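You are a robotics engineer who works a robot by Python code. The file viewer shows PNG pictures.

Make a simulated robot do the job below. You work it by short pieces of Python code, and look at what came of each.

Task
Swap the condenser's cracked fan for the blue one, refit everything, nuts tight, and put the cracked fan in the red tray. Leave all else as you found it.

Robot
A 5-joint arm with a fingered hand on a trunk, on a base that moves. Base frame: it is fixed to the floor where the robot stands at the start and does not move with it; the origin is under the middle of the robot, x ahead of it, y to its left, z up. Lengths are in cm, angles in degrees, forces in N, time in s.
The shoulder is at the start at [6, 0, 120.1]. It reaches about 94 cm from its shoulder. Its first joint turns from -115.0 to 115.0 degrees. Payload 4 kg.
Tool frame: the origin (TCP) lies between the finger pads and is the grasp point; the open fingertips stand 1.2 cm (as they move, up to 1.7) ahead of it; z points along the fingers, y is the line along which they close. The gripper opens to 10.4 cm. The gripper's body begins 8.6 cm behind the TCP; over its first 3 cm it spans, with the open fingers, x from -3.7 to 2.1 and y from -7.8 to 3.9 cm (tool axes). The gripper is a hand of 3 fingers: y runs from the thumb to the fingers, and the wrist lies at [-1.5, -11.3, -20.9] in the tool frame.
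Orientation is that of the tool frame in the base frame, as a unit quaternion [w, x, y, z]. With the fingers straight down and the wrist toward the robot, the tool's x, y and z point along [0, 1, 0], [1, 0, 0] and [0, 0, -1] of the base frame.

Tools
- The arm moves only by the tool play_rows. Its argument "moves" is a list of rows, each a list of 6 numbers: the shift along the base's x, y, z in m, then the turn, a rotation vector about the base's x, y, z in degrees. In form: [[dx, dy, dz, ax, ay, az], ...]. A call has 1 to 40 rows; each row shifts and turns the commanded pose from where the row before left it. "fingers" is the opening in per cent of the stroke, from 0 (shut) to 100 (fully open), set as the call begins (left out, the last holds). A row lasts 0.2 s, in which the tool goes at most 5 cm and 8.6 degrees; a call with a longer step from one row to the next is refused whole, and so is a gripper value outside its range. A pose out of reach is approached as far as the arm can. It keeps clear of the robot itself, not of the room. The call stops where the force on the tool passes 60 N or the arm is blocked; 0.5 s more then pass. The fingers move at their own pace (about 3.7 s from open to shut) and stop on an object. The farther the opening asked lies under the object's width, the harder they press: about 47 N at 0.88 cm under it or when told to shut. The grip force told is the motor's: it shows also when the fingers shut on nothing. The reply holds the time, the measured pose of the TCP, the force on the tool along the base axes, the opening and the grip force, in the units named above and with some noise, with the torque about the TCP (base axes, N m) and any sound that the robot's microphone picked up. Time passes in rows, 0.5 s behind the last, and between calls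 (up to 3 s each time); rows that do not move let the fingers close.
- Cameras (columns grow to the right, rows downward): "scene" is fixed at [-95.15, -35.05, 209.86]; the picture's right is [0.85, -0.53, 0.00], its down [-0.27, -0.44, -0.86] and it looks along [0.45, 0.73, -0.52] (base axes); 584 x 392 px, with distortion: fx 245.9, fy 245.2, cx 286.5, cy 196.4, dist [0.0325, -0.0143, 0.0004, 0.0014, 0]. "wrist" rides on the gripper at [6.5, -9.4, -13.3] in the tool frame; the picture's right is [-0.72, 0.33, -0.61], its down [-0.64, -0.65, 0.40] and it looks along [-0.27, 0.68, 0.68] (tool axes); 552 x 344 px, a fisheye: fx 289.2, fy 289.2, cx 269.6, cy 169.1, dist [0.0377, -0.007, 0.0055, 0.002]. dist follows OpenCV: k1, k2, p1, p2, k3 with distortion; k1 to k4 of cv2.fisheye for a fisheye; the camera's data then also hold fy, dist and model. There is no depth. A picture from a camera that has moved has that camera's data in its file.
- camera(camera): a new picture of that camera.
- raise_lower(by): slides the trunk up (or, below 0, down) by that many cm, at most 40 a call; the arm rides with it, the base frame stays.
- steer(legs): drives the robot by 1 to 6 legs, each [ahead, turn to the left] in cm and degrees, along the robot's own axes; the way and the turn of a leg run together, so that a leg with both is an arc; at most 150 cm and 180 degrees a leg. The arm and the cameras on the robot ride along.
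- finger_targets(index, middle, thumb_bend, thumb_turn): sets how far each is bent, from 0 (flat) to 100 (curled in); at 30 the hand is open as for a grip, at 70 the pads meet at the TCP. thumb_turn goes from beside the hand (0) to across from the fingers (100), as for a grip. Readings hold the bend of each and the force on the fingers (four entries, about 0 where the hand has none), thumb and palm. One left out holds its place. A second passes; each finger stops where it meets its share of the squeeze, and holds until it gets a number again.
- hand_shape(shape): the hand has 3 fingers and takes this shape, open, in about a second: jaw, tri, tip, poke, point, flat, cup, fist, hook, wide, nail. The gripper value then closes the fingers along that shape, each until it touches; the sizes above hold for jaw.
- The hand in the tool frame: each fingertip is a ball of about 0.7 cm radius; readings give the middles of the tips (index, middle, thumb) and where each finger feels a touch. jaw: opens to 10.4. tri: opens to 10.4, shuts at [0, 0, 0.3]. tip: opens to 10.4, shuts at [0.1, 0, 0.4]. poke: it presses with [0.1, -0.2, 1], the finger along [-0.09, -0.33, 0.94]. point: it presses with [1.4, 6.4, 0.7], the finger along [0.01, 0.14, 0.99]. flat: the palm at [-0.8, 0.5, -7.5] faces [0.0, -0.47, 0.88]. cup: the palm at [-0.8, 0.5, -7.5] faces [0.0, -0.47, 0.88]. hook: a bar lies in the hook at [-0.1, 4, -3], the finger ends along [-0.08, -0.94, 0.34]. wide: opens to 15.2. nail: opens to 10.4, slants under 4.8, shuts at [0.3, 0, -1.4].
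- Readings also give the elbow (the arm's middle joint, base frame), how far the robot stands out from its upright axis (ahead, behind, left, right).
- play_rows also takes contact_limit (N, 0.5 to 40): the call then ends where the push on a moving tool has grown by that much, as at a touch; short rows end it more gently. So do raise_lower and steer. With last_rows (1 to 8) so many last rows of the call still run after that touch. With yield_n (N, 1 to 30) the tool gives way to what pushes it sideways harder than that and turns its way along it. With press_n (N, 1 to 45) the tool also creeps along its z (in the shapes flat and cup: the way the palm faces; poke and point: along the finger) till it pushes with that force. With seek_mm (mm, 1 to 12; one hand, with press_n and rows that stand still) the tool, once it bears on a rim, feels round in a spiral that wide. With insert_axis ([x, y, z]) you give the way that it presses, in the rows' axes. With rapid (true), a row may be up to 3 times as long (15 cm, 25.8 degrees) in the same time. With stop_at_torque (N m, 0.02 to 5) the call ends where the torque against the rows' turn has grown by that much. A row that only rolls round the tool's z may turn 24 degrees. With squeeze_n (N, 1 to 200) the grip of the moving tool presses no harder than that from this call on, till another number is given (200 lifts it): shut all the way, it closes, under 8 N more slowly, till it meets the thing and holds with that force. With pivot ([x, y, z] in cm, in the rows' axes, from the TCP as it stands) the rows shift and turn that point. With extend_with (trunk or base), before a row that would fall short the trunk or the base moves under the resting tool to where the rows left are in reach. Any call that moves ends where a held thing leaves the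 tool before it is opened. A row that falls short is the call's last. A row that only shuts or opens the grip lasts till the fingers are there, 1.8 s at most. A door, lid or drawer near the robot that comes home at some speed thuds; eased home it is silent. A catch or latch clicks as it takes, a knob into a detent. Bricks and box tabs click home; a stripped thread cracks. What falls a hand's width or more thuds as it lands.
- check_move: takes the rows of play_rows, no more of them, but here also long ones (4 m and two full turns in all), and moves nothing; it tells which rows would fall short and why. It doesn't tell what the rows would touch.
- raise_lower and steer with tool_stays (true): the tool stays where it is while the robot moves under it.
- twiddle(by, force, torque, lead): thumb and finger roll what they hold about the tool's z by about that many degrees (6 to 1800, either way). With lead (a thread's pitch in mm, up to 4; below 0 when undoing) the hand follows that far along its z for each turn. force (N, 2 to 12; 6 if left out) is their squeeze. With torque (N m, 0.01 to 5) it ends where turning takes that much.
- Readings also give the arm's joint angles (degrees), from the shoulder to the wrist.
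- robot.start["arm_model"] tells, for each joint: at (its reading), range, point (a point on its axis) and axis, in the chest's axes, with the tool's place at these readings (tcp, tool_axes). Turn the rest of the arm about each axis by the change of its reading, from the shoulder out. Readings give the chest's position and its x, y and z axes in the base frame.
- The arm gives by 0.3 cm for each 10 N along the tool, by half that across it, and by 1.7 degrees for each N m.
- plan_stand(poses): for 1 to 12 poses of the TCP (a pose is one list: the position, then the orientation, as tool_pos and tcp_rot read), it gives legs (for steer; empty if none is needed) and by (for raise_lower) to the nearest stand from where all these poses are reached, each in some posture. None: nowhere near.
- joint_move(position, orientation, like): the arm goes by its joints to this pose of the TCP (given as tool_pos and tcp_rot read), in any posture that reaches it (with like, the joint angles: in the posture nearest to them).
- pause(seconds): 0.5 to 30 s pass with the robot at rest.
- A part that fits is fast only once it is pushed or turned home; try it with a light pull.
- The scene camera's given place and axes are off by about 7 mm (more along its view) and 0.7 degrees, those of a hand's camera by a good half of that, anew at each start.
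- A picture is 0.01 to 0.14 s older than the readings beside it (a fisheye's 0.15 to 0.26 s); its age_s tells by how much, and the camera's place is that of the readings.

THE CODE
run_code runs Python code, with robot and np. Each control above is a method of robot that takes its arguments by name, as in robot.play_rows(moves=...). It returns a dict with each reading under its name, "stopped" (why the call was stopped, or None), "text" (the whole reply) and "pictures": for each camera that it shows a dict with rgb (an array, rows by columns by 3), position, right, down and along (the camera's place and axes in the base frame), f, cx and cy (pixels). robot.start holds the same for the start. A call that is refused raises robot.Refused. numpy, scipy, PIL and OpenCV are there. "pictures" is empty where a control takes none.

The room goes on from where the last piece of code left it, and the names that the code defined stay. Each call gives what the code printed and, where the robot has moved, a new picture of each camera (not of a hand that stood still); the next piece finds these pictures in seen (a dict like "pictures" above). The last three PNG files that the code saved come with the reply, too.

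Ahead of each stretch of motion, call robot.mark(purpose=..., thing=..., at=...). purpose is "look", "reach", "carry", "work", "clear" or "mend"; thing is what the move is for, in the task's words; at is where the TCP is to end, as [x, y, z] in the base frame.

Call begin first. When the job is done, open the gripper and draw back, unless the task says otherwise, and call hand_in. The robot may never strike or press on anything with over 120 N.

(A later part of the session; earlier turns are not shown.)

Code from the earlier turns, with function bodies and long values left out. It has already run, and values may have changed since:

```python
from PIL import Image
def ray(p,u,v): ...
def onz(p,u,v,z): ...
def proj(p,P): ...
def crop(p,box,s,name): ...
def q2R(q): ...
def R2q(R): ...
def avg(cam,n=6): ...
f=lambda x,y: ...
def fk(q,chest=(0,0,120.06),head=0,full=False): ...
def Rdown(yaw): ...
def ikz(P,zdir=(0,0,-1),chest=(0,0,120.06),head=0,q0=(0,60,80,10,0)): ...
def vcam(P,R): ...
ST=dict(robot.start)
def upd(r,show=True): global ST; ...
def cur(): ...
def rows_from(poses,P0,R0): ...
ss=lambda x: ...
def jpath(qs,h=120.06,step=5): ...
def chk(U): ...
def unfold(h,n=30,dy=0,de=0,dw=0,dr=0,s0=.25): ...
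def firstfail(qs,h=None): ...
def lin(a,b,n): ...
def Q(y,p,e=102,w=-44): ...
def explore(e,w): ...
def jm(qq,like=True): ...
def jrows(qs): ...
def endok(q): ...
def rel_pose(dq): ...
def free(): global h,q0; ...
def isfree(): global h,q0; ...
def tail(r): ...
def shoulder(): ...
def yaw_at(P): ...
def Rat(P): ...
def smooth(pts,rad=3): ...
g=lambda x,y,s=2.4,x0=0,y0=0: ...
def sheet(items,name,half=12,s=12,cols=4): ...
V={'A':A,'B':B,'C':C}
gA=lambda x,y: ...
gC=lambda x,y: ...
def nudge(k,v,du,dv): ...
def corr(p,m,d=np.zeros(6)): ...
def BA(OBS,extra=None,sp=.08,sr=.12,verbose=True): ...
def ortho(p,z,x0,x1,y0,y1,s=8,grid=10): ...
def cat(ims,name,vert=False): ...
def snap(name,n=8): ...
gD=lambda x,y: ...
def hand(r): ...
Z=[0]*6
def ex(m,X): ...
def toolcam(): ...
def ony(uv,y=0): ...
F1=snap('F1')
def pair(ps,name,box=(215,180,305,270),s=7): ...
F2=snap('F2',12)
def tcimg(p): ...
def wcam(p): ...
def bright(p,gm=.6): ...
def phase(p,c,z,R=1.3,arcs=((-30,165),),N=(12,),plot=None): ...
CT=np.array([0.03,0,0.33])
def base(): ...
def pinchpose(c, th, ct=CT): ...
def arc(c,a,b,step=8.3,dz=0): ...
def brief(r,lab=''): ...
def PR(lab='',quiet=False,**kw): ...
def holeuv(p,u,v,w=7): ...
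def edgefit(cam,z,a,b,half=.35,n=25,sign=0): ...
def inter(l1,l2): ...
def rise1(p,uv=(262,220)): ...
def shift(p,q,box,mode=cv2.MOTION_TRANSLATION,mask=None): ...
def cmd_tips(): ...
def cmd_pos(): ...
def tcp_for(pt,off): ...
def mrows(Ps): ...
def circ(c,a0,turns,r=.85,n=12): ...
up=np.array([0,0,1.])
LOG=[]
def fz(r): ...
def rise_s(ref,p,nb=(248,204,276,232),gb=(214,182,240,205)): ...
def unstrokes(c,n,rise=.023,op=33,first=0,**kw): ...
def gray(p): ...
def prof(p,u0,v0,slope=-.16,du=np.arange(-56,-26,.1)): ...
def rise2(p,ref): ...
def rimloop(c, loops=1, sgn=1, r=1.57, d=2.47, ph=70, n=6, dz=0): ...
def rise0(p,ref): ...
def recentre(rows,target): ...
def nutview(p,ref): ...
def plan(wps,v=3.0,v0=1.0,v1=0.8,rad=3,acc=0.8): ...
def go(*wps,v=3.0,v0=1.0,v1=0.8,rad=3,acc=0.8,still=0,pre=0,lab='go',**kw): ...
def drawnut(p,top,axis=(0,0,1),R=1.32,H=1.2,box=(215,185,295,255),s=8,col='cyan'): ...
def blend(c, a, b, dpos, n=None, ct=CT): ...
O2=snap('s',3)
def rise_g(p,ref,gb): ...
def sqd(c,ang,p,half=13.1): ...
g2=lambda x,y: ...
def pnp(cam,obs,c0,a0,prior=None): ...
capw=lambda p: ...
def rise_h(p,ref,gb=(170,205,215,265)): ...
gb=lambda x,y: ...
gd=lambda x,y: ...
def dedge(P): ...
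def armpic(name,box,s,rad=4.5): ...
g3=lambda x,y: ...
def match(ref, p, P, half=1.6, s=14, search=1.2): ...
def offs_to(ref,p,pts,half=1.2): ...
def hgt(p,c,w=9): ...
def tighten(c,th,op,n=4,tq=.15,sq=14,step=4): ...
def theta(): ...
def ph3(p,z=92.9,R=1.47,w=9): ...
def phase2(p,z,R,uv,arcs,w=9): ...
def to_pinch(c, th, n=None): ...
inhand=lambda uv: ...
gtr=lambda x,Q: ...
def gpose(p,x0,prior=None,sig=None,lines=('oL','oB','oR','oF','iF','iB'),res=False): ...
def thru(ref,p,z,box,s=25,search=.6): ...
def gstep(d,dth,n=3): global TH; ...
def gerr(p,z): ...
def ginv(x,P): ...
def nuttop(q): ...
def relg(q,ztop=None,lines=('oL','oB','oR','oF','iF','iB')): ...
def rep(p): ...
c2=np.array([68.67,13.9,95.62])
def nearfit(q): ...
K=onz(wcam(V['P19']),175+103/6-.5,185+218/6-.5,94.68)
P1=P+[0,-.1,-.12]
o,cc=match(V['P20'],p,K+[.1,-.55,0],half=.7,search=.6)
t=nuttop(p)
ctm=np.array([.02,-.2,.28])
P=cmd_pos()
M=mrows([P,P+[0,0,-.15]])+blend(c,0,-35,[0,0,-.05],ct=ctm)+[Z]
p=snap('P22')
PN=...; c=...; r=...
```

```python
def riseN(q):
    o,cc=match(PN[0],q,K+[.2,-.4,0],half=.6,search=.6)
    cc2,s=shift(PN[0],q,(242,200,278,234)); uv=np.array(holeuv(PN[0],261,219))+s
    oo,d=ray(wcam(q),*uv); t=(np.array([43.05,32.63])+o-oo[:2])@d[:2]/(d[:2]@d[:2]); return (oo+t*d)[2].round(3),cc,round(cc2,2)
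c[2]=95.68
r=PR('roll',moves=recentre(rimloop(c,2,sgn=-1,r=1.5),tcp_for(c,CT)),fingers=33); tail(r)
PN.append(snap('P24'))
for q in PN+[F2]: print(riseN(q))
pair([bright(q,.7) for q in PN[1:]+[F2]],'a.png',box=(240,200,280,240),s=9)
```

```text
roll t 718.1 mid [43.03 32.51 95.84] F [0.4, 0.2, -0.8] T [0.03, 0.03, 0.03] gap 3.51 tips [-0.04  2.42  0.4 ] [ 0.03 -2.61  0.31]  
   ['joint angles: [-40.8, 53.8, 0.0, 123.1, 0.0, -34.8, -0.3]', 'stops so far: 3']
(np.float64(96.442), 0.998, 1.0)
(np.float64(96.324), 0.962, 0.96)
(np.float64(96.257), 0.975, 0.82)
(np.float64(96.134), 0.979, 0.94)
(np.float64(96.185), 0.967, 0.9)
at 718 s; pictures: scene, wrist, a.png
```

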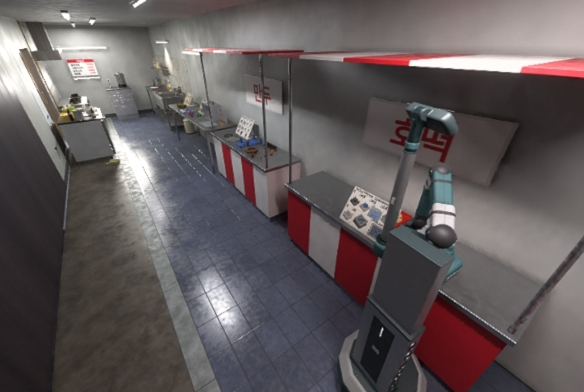

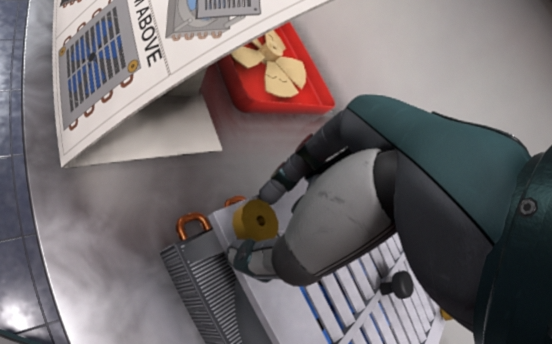

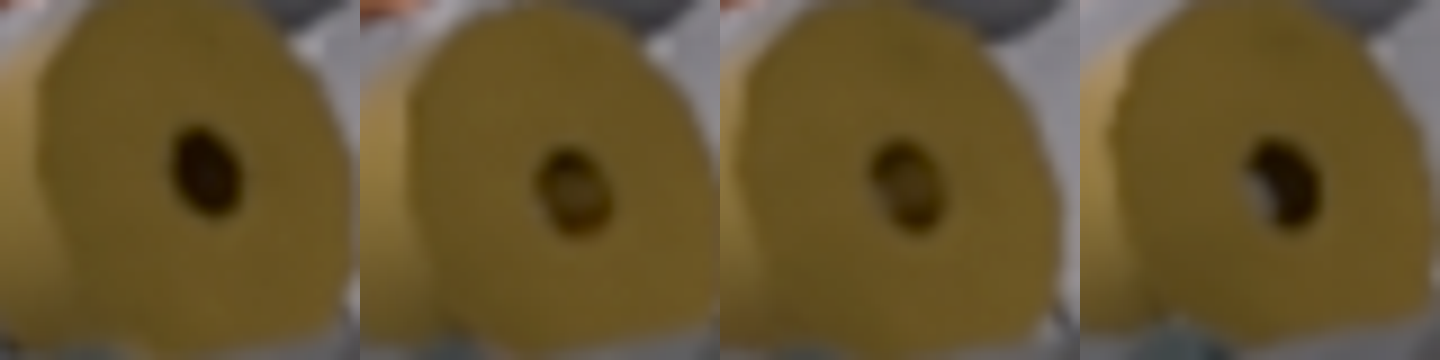

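```python
c[2]=95.62
r=PR('roll',moves=recentre(rimloop(c,1,sgn=-1,r=1.5),tcp_for(c,CT)),fingers=33); tail(r)
PN.append(snap('P24')); print(riseN(PN[-1]))
c=np.array([43.07,32.63,95.58])
r=tighten(c,0,33,n=3,tq=.12,sq=16,step=5)
if r: tail(r); hand(r); print(theta())
p=snap('P25')
pair([bright(q,.7) for q in PN[-1:]+[F2,p]],'a.png',box=(225,190,285,250),s=8)
```

```text
roll t 722.6 mid [43.04 32.45 95.65] F [-0.2, -0.1, -0.2] T [-0.01, 0.03, 0.0] gap 3.46 tips [-0.04  2.42  0.4 ] [ 0.03 -2.61  0.31]  
   ['joint angles: [-40.8, 54.1, 0.0, 123.1, 0.0, -34.7, -0.3]', 'stops so far: 3']
(np.float64(96.104), 0.946, 0.88)
tight t 729.0 mid [43.12 32.57 95.78] F [0.6, 4.4, 0.0] T [-0.02, -0.04, 0.05] gap 2.27 tips [-0.06  1.72  0.44] [ 0.13 -1.77  0.2 ]  
tight t 737.6 mid [42.91 32.63 95.56] F [-0.5, 2.6, -0.4] T [-0.01, 0.01, -0.01] gap 2.14 tips [0.   1.69 0.39] [ 0.1  -1.86  0.32]  
tight t 746.0 mid [42.92 32.61 95.53] F [1.1, 1.7, -0.3] T [0.0, -0.04, 0.07] gap 2.33 tips [0.13 1.64 0.44] [-0.03 -1.71  0.17]
at 746 s; pictures: scene, wrist, a.png
```

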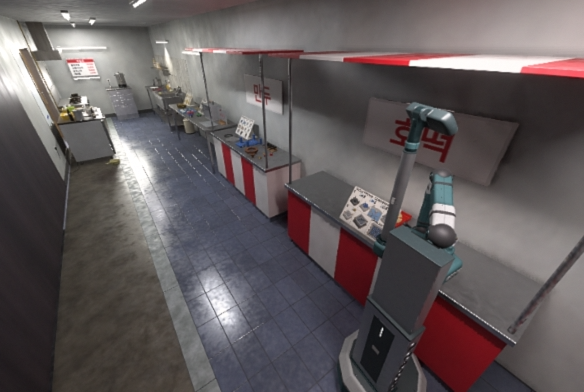

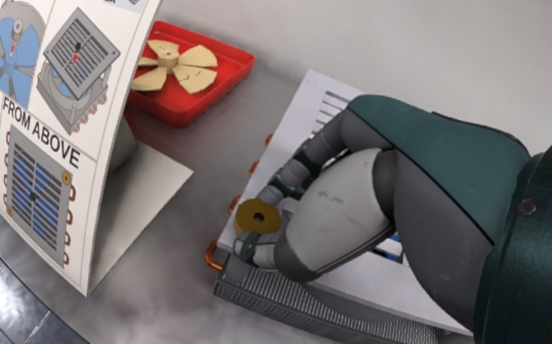

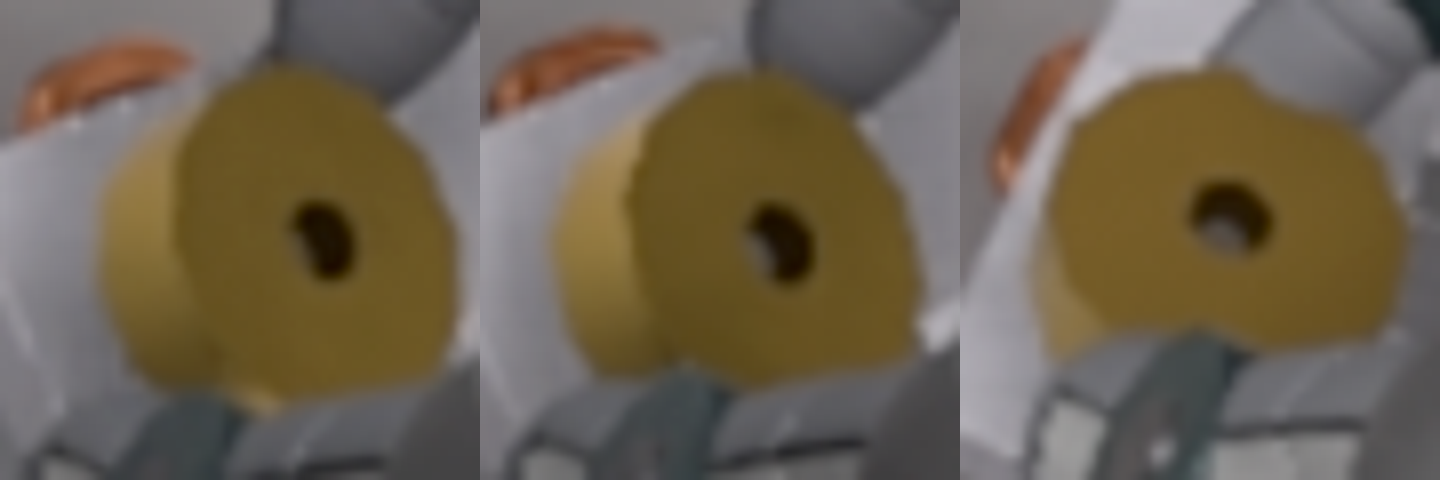

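```python
c=np.array([43.07,32.64,95.6])
r=PR('open',moves=[Z]+to_pinch(c,22),fingers=33)
pa=snap('P26')
r=PR('snug',moves=[Z]+arc(c,22,-25,2.7),fingers=0,squeeze_n=28,stop_at_torque=.22); tail(r); hand(r); print(theta())
pb=snap('P27')
pair([bright(pa,.7),bright(pb,.7)],'a.png',box=(205,185,295,265),s=8)
```

```text
open t 749.5 mid [42.94 32.66 95.4 ] F [0.1, 0.1, 0.9] T [0.01, 0.02, 0.01] gap 3.31 tips [0.09 2.38 0.46] [ 0.04 -2.52  0.32]  
snug t 756.0 mid [43.04 32.46 95.6 ] F [0.9, 0.8, -0.1] T [0.0, -0.06, 0.17] gap 1.92 tips [0.04 1.74 0.39] [-0.12 -1.67  0.22]  
   ['touch: [[0.0, 1.45, 0.44], -, [0.02, -1.17, 0.3]]', 'joint angles: [-38.9, 56.4, 0.0, 125.4, 0.0, -43.0, 29.2]', 'stops so far: 3']
   tips [0.04, 1.74, 0.39] [-0.12, -1.67, 0.22] ff [26.8, 0.0, 0.0, 0.0, 25.5, 0.0] Ftool [0.47 1.08 0.27]
-24.875853284855495
at 756 s; pictures: scene, wrist, a.png
```

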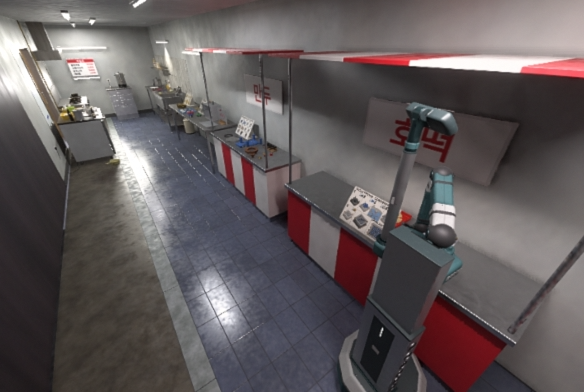

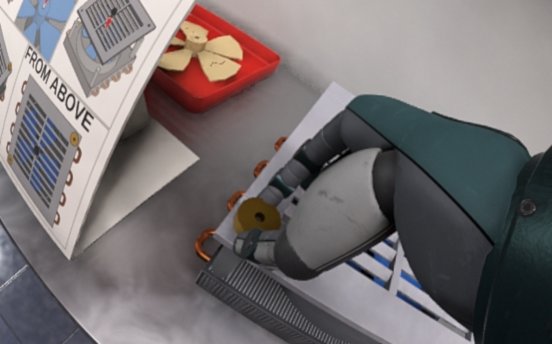

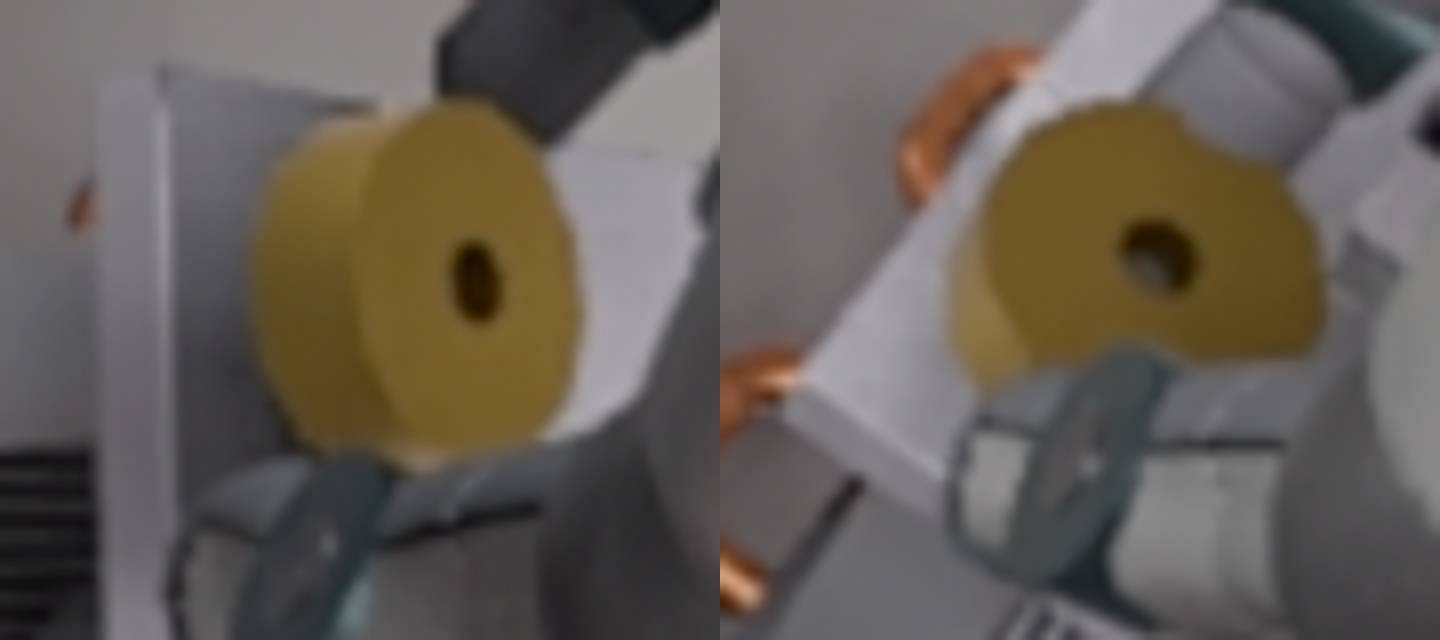

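```python
r=PR('snug',moves=arc(c,-25,-36,2.2),stop_at_torque=.09); tail(r); hand(r); print(theta())
pb2=snap('P28')
pair([bright(pb,.7),bright(pb2,.7)],'a.png',box=(205,185,295,265),s=8)
```

```text
snug t 757.8 mid [42.97 32.54 95.58] F [-1.3, 1.8, 0.3] T [0.0, 0.0, 0.2] gap 1.92 tips [0.04 1.74 0.39] [-0.12 -1.67  0.22]  
   ['touch: [[-0.06, 1.38, 0.38], -, [-0.07, -1.22, 0.32]]', 'joint angles: [-38.2, 59.9, 0.0, 127.1, 0.0, -53.6, 43.0]', 'stops so far: 3']
   tips [0.04, 1.74, 0.39] [-0.12, -1.67, 0.22] ff [26.6, 0.1, 0.0, 0.0, 27.6, 0.0] Ftool [ 1.8  -1.16  0.66]
-35.769354679314176
at 758 s; pictures: scene, wrist, a.png
```

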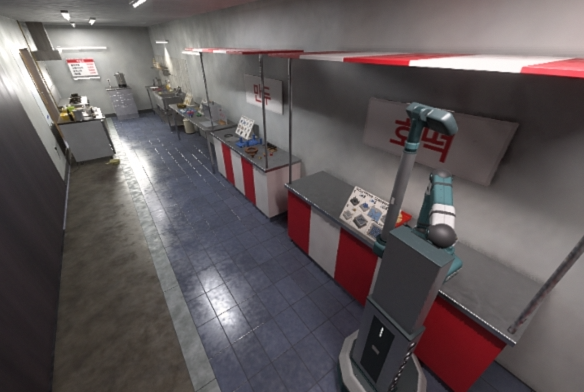

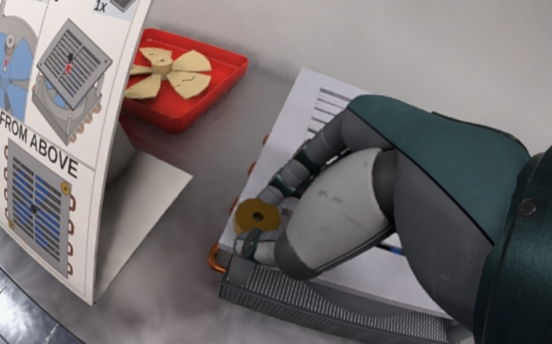

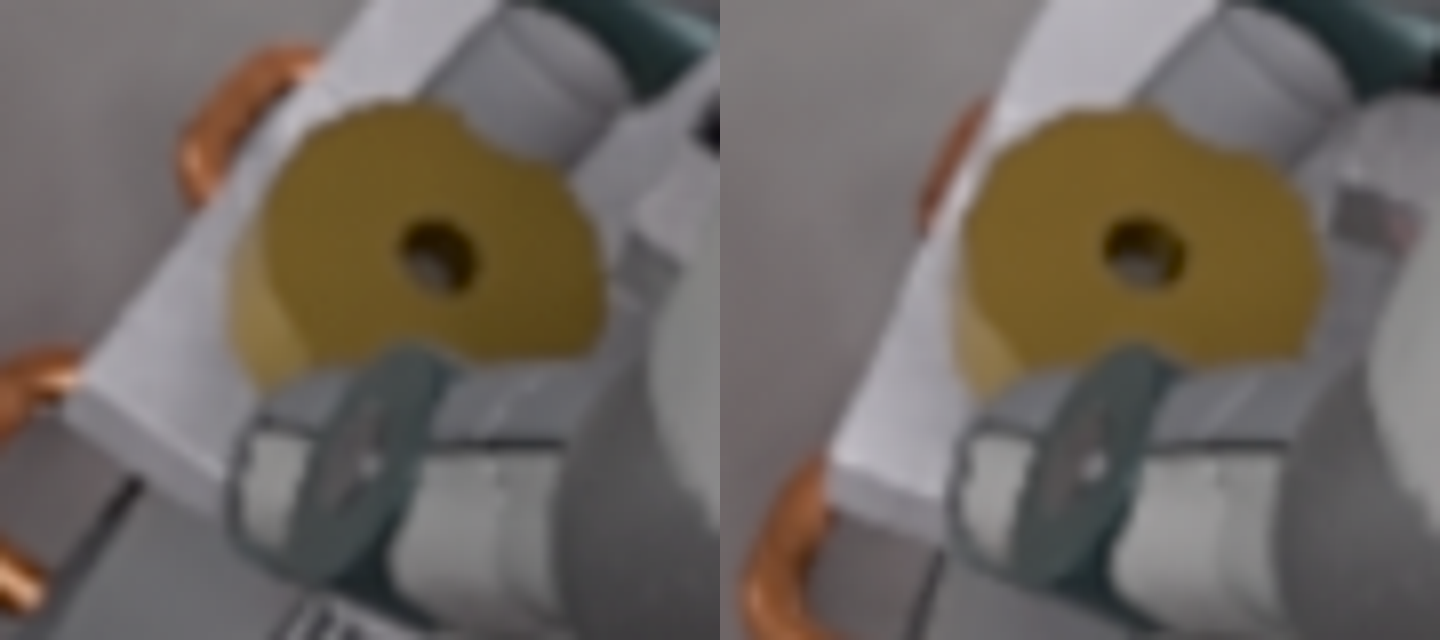

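```python
c=np.array([43.07,32.62,95.58])
r=PR('open',moves=[Z]+to_pinch(c,14),fingers=33)
pa2=snap('P29')
r=PR('snug',moves=[Z]+arc(c,14,-18,2.5),fingers=0,squeeze_n=28,stop_at_torque=.23); tail(r); hand(r); print(theta())
pb3=snap('P30')
pair([bright(pa2,.7),bright(pb3,.7)],'a.png',box=(205,185,295,265),s=8)
```

```text
open t 761.1 mid [43.19 32.47 95.57] F [-0.1, -1.1, -0.1] T [-0.04, -0.02, -0.01] gap 3.49 tips [-0.02  2.37  0.43] [-0.02 -2.51  0.24]  
snug t 766.0 mid [43.06 32.63 95.66] F [5.0, -5.1, 0.2] T [-0.01, -0.1, 0.26] gap 1.76 tips [0.08 1.65 0.41] [-0.24 -1.65  0.16] stopped in row 12: the torque grew by the amount asked; the commanded pose is now the measured one 
   ['touch: [[-0.03, 1.35, 0.39], -, [-0.07, -1.3, 0.24]]', 'joint angles: [-40.6, 54.5, 0.0, 123.3, 0.0, -36.1, 7.5]', 'stops so far: 3', 'stopped in row 12: the torque grew by the amount asked; the commanded pose is now the measured one']
   tips [0.08, 1.65, 0.41] [-0.24, -1.65, 0.16] ff [27.4, 0.0, 0.0, 0.0, 28.5, 0.0] Ftool [-6.98  1.35 -0.74]
-6.727628500750654
at 766 s; pictures: scene, wrist, a.png
```

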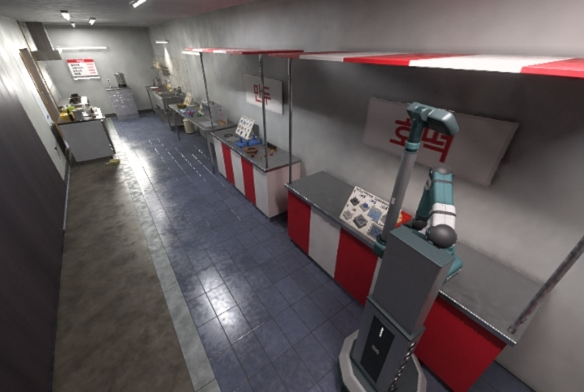

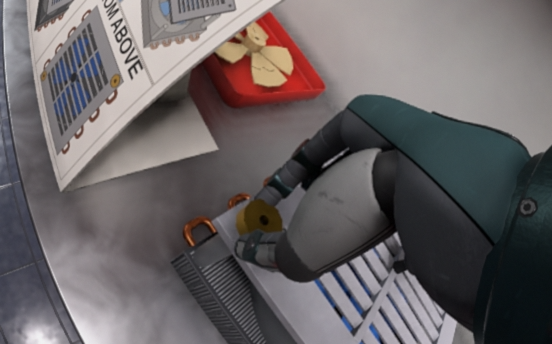

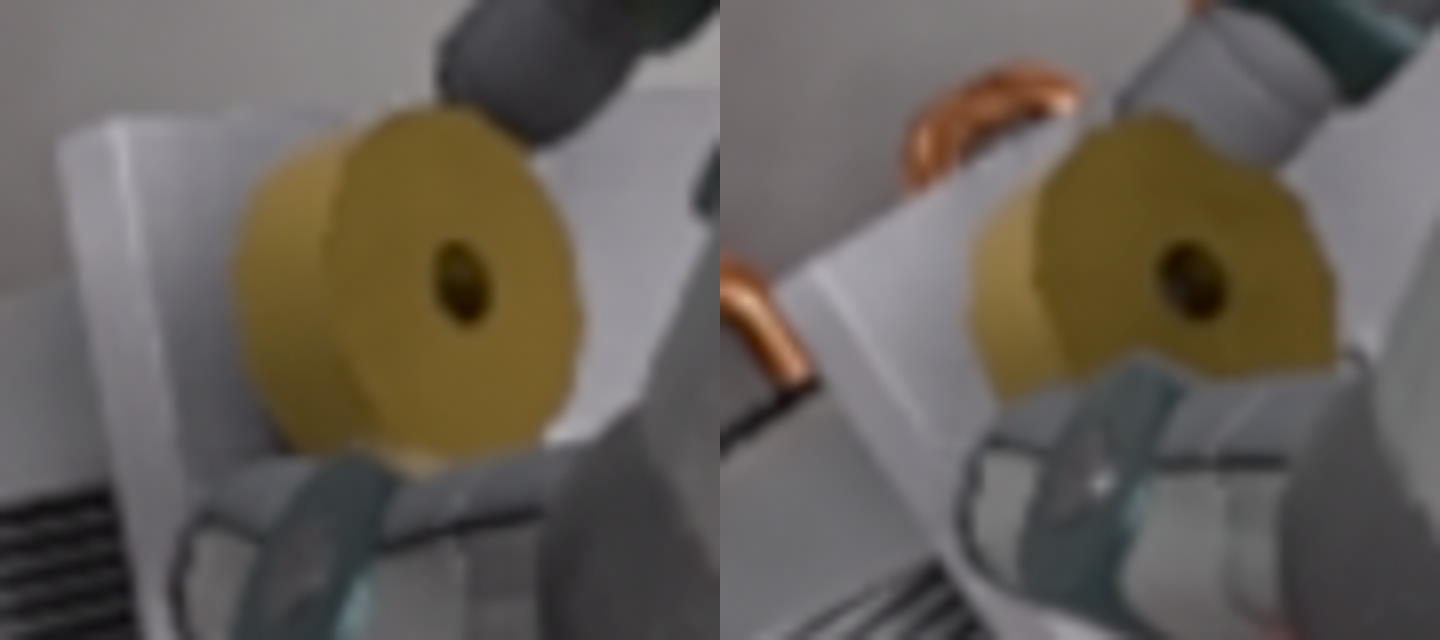

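```python
robot.mark(purpose='clear',thing='second grille nut',at=[52,14,108])
r=PR('open',moves=[Z]*2,fingers=42); hand(r)
pc=snap('P31')
cat([ortho(wcam(bright(q,.7)),96.19,cc[0]-2,cc[0]+2,cc[1]-2,cc[1]+2,s=70,grid=0) for q,cc in [(F2,c),(V['P26'],c),(V['P27'],c),(V['P29'],c),(pc,c)]],'a.png')
cat([ortho(wcam(bright(q,.7)),96.19,cc[0]-2,cc[0]+2,cc[1]-2,cc[1]+2,s=70,grid=0) for q,cc in [(O2,c2),(V['P11'],c2),(V['P12'],c2),(V['P13'],c2),(V['P15'],c2)]],'b.png')
```

```text
open t 767.8 mid [42.85 32.86 95.57] F [2.23, -1.9, 0.18] T [-0.01, -0.02, -0.02] gap 4.49 tips [0.03 2.83 0.35] [-0.02 -3.04  0.36]  
   tips [0.03, 2.83, 0.35] [-0.02, -3.04, 0.36] ff [0.0, 0.0, 0.0, 0.1, 0.0, 0.1] Ftool [-2.79  0.81 -0.39]
at 768 s; pictures: scene, wrist, a.png, b.png
```

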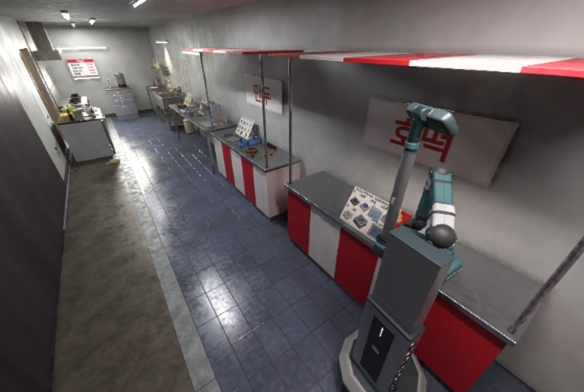

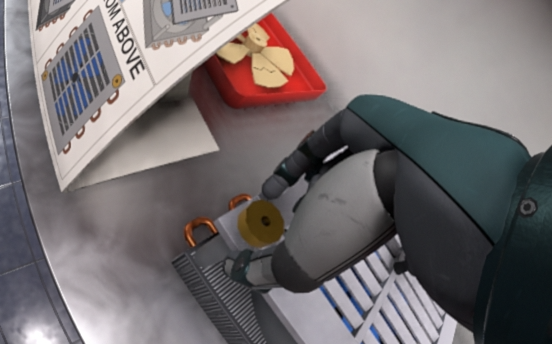

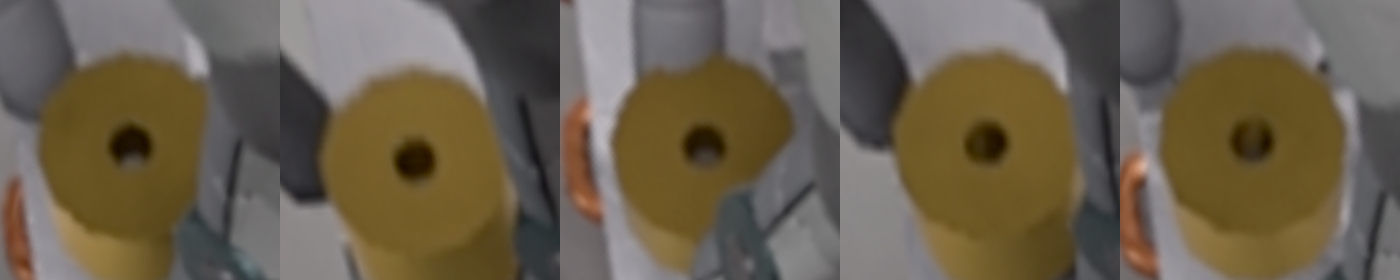

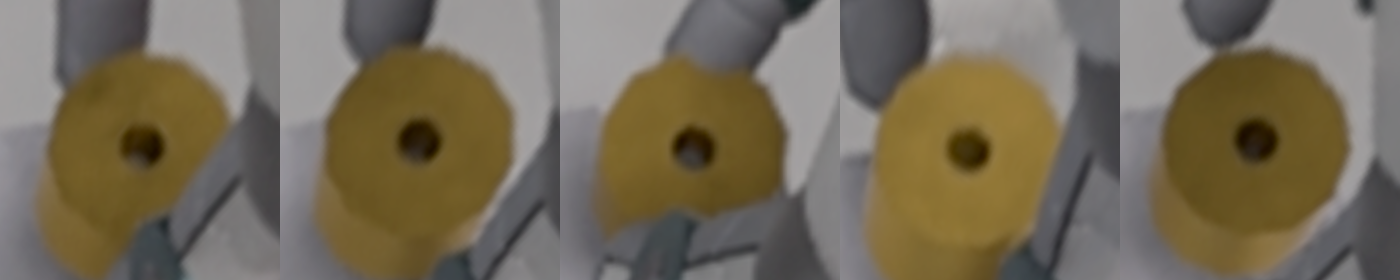

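```python
print(ST['ft_force'])
for n,q,arcs in [('F2',F2,[(-30,40),(80,200)]),('P25',V['P25'],[(40,170)]),('P26',V['P26'],[(-50,70),(120,230)]),('P27',V['P27'],[(50,170),(-70,-20)]),('P28',V['P28'],[(40,170)]),('P29',V['P29'],[(-60,60),(100,230)]),('P31',V['P31'],[(-180,180)]),
    ('O2',O2,[(-70,0),(60,170)]),('P11',V['P11'],[(-110,10),(50,200)]),('P12',V['P12'],[(20,150),(-110,-50)]),('P13',V['P13'],[(-70,40),(80,220)]),('P15',V['P15'],[(-180,180)])]:
    print(n,phase2(q,96.19,1.3,(262,219),arcs))
```

```text
[0.3, 0.0, -0.1]
F2 R 1.37 amp 0.016 phase 4.6
P25 R 2.20 amp 0.018 phase 1.0
P26 R 1.35 amp 0.021 phase 29.6
P27 R 1.33 amp 0.015 phase 27.4
P28 R 1.29 amp 0.020 phase 17.3
P29 R 1.35 amp 0.021 phase 20.9
P31 R 1.36 amp 0.026 phase 9.8
O2 R 1.34 amp 0.013 phase 4.1
P11 R 1.37 amp 0.017 phase 16.2
P12 R 1.38 amp 0.020 phase 10.6
P13 R 1.37 amp 0.023 phase 8.6
P15 R 1.34 amp 0.016 phase 24.5
at 768 s; pictures: none, as the robot has not moved
```

```python
for l in LOG[:12]:
    print({k:l[k] for k in ('t','wrist_torque','ft_force')} if isinstance(l,dict) and 'wrist_torque' in l else str(l)[:200])
ims=[]
for q in (F1,F2,V['P27'],V['P31'],O2,V['P12'],V['P15']):
    cc=onz(wcam(q),*holeuv(q,262,219,8),96.19)
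    ims.append(ortho(wcam(bright(q,.6)),96.19,cc[0]-.6,cc[0]+.6,cc[1]-.6,cc[1]+.6,s=165,grid=0))
    d=cc-wcam(q)['position']; print(np.hypot(*d[:2])/-d[2])
cat(ims,'a.png')
```

```text
{'position': array([ 28.82,  26.88, 104.74]), 'right': array([0.42, 0.22, 0.88]), 'down': array([ 0.56, -0.83, -0.06]), 'along': array([ 0.72,  0.51, -0.47]), 'f': 289.2, 'cx': 269.6, 'cy': 169.1, 'fy
{'position': array([ 28.79,  26.83, 104.61]), 'right': array([0.43, 0.22, 0.88]), 'down': array([ 0.55, -0.83, -0.06]), 'along': array([ 0.72,  0.51, -0.47]), 'f': 289.2, 'cx': 269.6, 'cy': 169.1, 'fy
{'position': array([ 28.77,  26.83, 104.62]), 'right': array([0.42, 0.22, 0.88]), 'down': array([ 0.55, -0.83, -0.06]), 'along': array([ 0.72,  0.51, -0.47]), 'f': 289.2, 'cx': 269.6, 'cy': 169.1, 'fy
{'position': array([ 28.82,  26.82, 104.67]), 'right': array([0.42, 0.22, 0.88]), 'down': array([ 0.55, -0.83, -0.06]), 'along': array([ 0.72,  0.51, -0.47]), 'f': 289.2, 'cx': 269.6, 'cy': 169.1, 'fy
{'position': array([ 28.76,  26.73, 104.78]), 'right': array([0.42, 0.22, 0.88]), 'down': array([ 0.55, -0.83, -0.06]), 'along': array([ 0.72,  0.51, -0.47]), 'f': 289.2, 'cx': 269.6, 'cy': 169.1, 'fy
{'position': array([ 28.79,  26.73, 104.71]), 'right': array([0.42, 0.22, 0.88]), 'down': array([ 0.55, -0.83, -0.06]), 'along': array([ 0.72,  0.51, -0.47]), 'f': 289.2, 'cx': 269.6, 'cy': 169.1, 'fy
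{'position': array([ 28.73,  26.72, 104.78]), 'right': array([0.42, 0.22, 0.88]), 'down': array([ 0.56, -0.83, -0.06]), 'along': array([ 0.72,  0.51, -0.47]), 'f': 289.2, 'cx': 269.6, 'cy': 169.1, 'fy
{'position': array([ 28.81,  26.84, 104.67]), 'right': array([0.42, 0.22, 0.88]), 'down': array([ 0.56, -0.83, -0.06]), 'along': array([ 0.72,  0.52, -0.47]), 'f': 289.2, 'cx': 269.6, 'cy': 169.1, 'fy
{'position': array([ 28.82,  26.83, 104.71]), 'right': array([0.42, 0.21, 0.88]), 'down': array([ 0.55, -0.83, -0.06]), 'along': array([ 0.72,  0.51, -0.47]), 'f': 289.2, 'cx': 269.6, 'cy': 169.1, 'fy
{'position': array([ 28.81,  26.76, 104.8 ]), 'right': array([0.42, 0.22, 0.88]), 'down': array([ 0.55, -0.83, -0.06]), 'along': array([ 0.72,  0.51, -0.47]), 'f': 289.2, 'cx': 269.6, 'cy': 169.1, 'fy
{'position': array([ 28.85,  26.84, 104.78]), 'right': array([0.42, 0.22, 0.88]), 'down': array([ 0.56, -0.83, -0.06]), 'along': array([ 0.72,  0.52, -0.47]), 'f': 289.2, 'cx': 269.6, 'cy': 169.1, 'fy
{'position': array([ 28.8 ,  26.94, 104.78]), 'right': array([0.42, 0.22, 0.88]), 'down': array([ 0.56, -0.83, -0.06]), 'along': array([ 0.71,  0.52, -0.47]), 'f': 289.2, 'cx': 269.6, 'cy': 169.1, 'fy
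0.875091233699836
0.8798066359722333
0.6933648545351653
0.8489194515505633
0.8838391962977169
0.6700668066593279
0.8125155455457537
at 768 s; pictures: a.png
```

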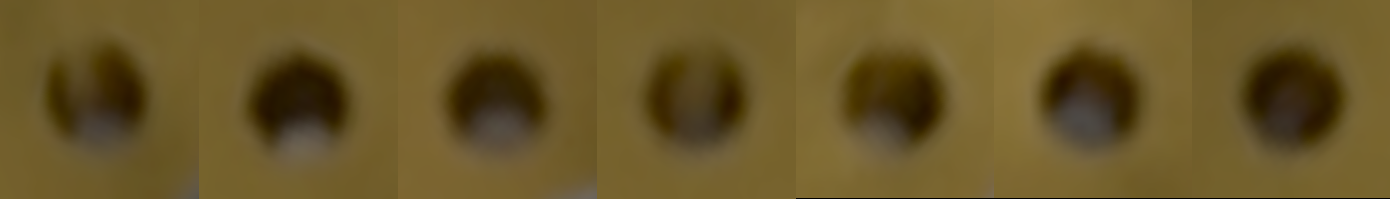

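```python
for P in ([46,24,112],[48,20,110],[50,18,112],[47,26,114],[52,14,110]):
    q=dict(rgb=None,tcp=np.array(P,float),R=Rat(P)); cam=wcam(q)
    uv=proj(cam,np.array([[43.05,32.6,96.2],[68.6,13.9,96.2],[69.4,63.4,84],[55.9,23.3,97]]))
    M=to_pinch(c+[0,0,2.5],0,n=3)+mrows([tcp_for(c+[0,0,2.5],CT),P])
    print(P,uv.round(0).tolist(),inhand(uv),robot.check_move(moves=M)['text'].split('\n')[0][:120])
```

```text
[46, 24, 112] [[108.0, 193.0], [326.0, 250.0], [171.0, 46.0], [242.0, 228.0]] [False  True False  True] every row is in reach
[48, 20, 110] [[69.0, 163.0], [312.0, 215.0], [140.0, 19.0], [218.0, 193.0]] [False  True False False] every row is in reach
[50, 18, 112] [[36.0, 167.0], [285.0, 207.0], [112.0, 17.0], [184.0, 189.0]] [False  True False False] every row is in reach
[47, 26, 114] [[105.0, 218.0], [319.0, 271.0], [171.0, 61.0], [236.0, 252.0]] [False  True False  True] every row is in reach
[52, 14, 110] [[-13.0, 146.0], [264.0, 175.0], [75.0, -4.0], [148.0, 159.0]] [False  True False False] every row is in reach
at 768 s; pictures: scene, wrist
```

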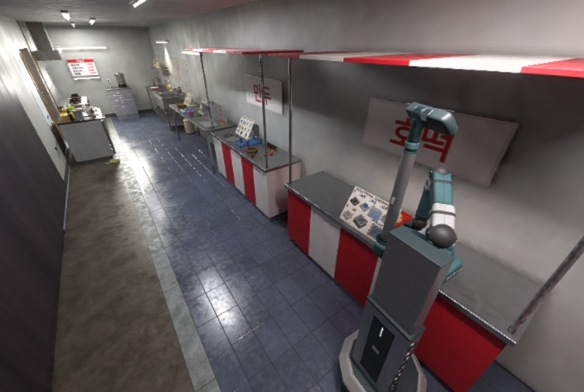

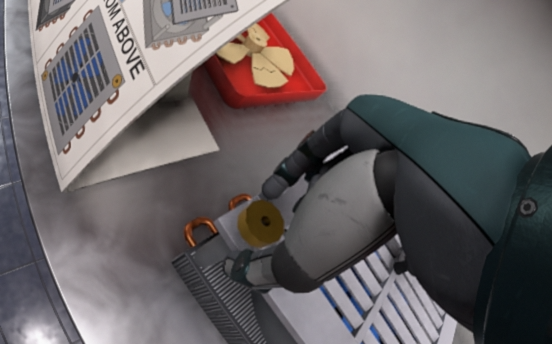

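```python
PF=[50.5,14.5,113]
M=to_pinch(c+[0,0,2.5],0,n=3); P1=tcp_for(c+[0,0,2.5],CT)
C_=smooth([P1,P1+[0,0,4],PF],4); s_=np.r_[0,np.cumsum(np.linalg.norm(np.diff(C_,axis=0),axis=1))]
w=np.array([1.4,2,2.6,3,3,3,3,2.6,2,1.4,.8]); sv=np.cumsum(w)/w.sum()*s_[-1]
M+=mrows([P1]+list(np.array([np.interp(sv,s_,C_[:,k]) for k in range(3)]).T))
t=robot.check_move(moves=M)['text']; print(t[:200])
if t.startswith('every row'):
    robot.mark(purpose='clear',thing='condenser',at=PF)
    r=PR('clear',moves=M+[Z],fingers=100); tail(r)
    p=snap('END'); Image.fromarray(bright(p,.8)['rgb']).crop((0,0,345,344)).resize((1380,1376),Image.BICUBIC).save('a.png')
```

```text
every row is in reach
fingertips at the last pose, as now bent (base frame): [[53.3, 15.3, 112.6], [50.3, 13.5, 117.7], [47.6, 13.6, 112.6]]
clear t 771.2 mid [ 50.39  14.56 112.82] F [-0.3, 0.6, -0.8] T [-0.01, 0.02, -0.01] gap 9.69 tips [0.   5.8  0.18] [ 0.   -5.85  0.2 ]  
   ['joint angles: [-16.2, 21.5, 0.0, 136.6, 0.0, -16.0, -0.4]', 'stops so far: 3']
at 771 s; pictures: scene, wrist, a.png
```

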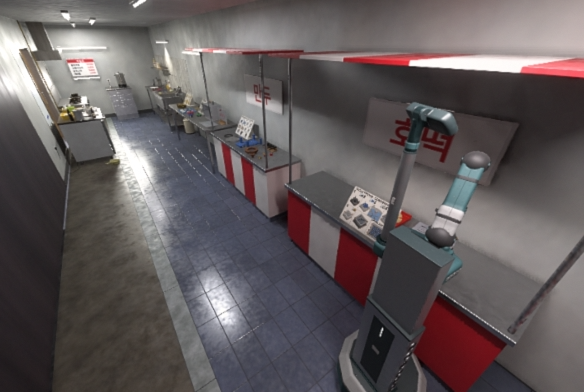

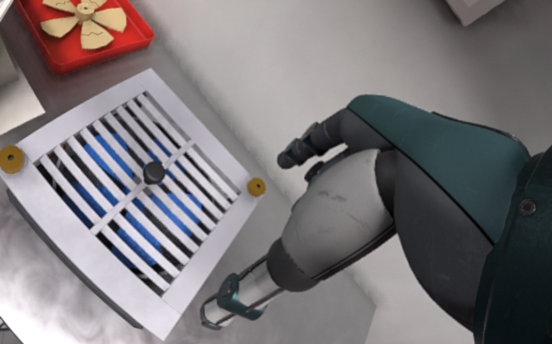

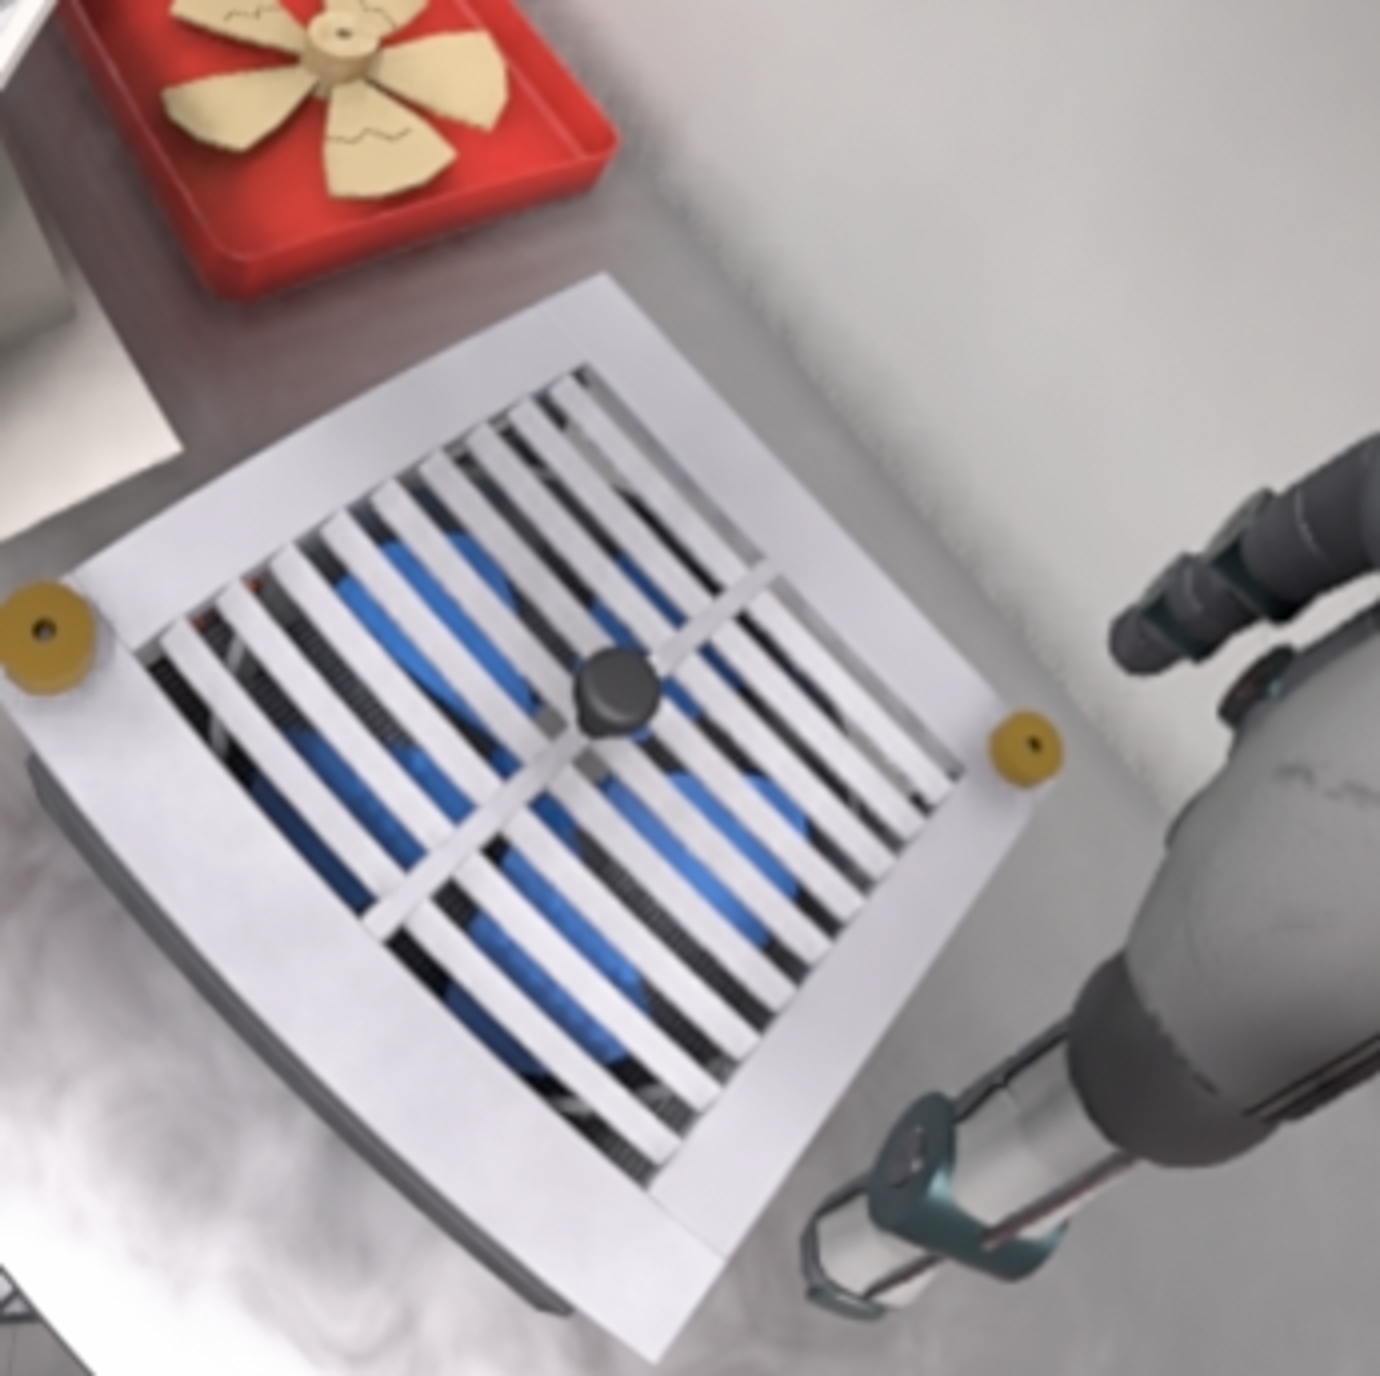

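Request:
hand_in()

```text
Handed in.
```

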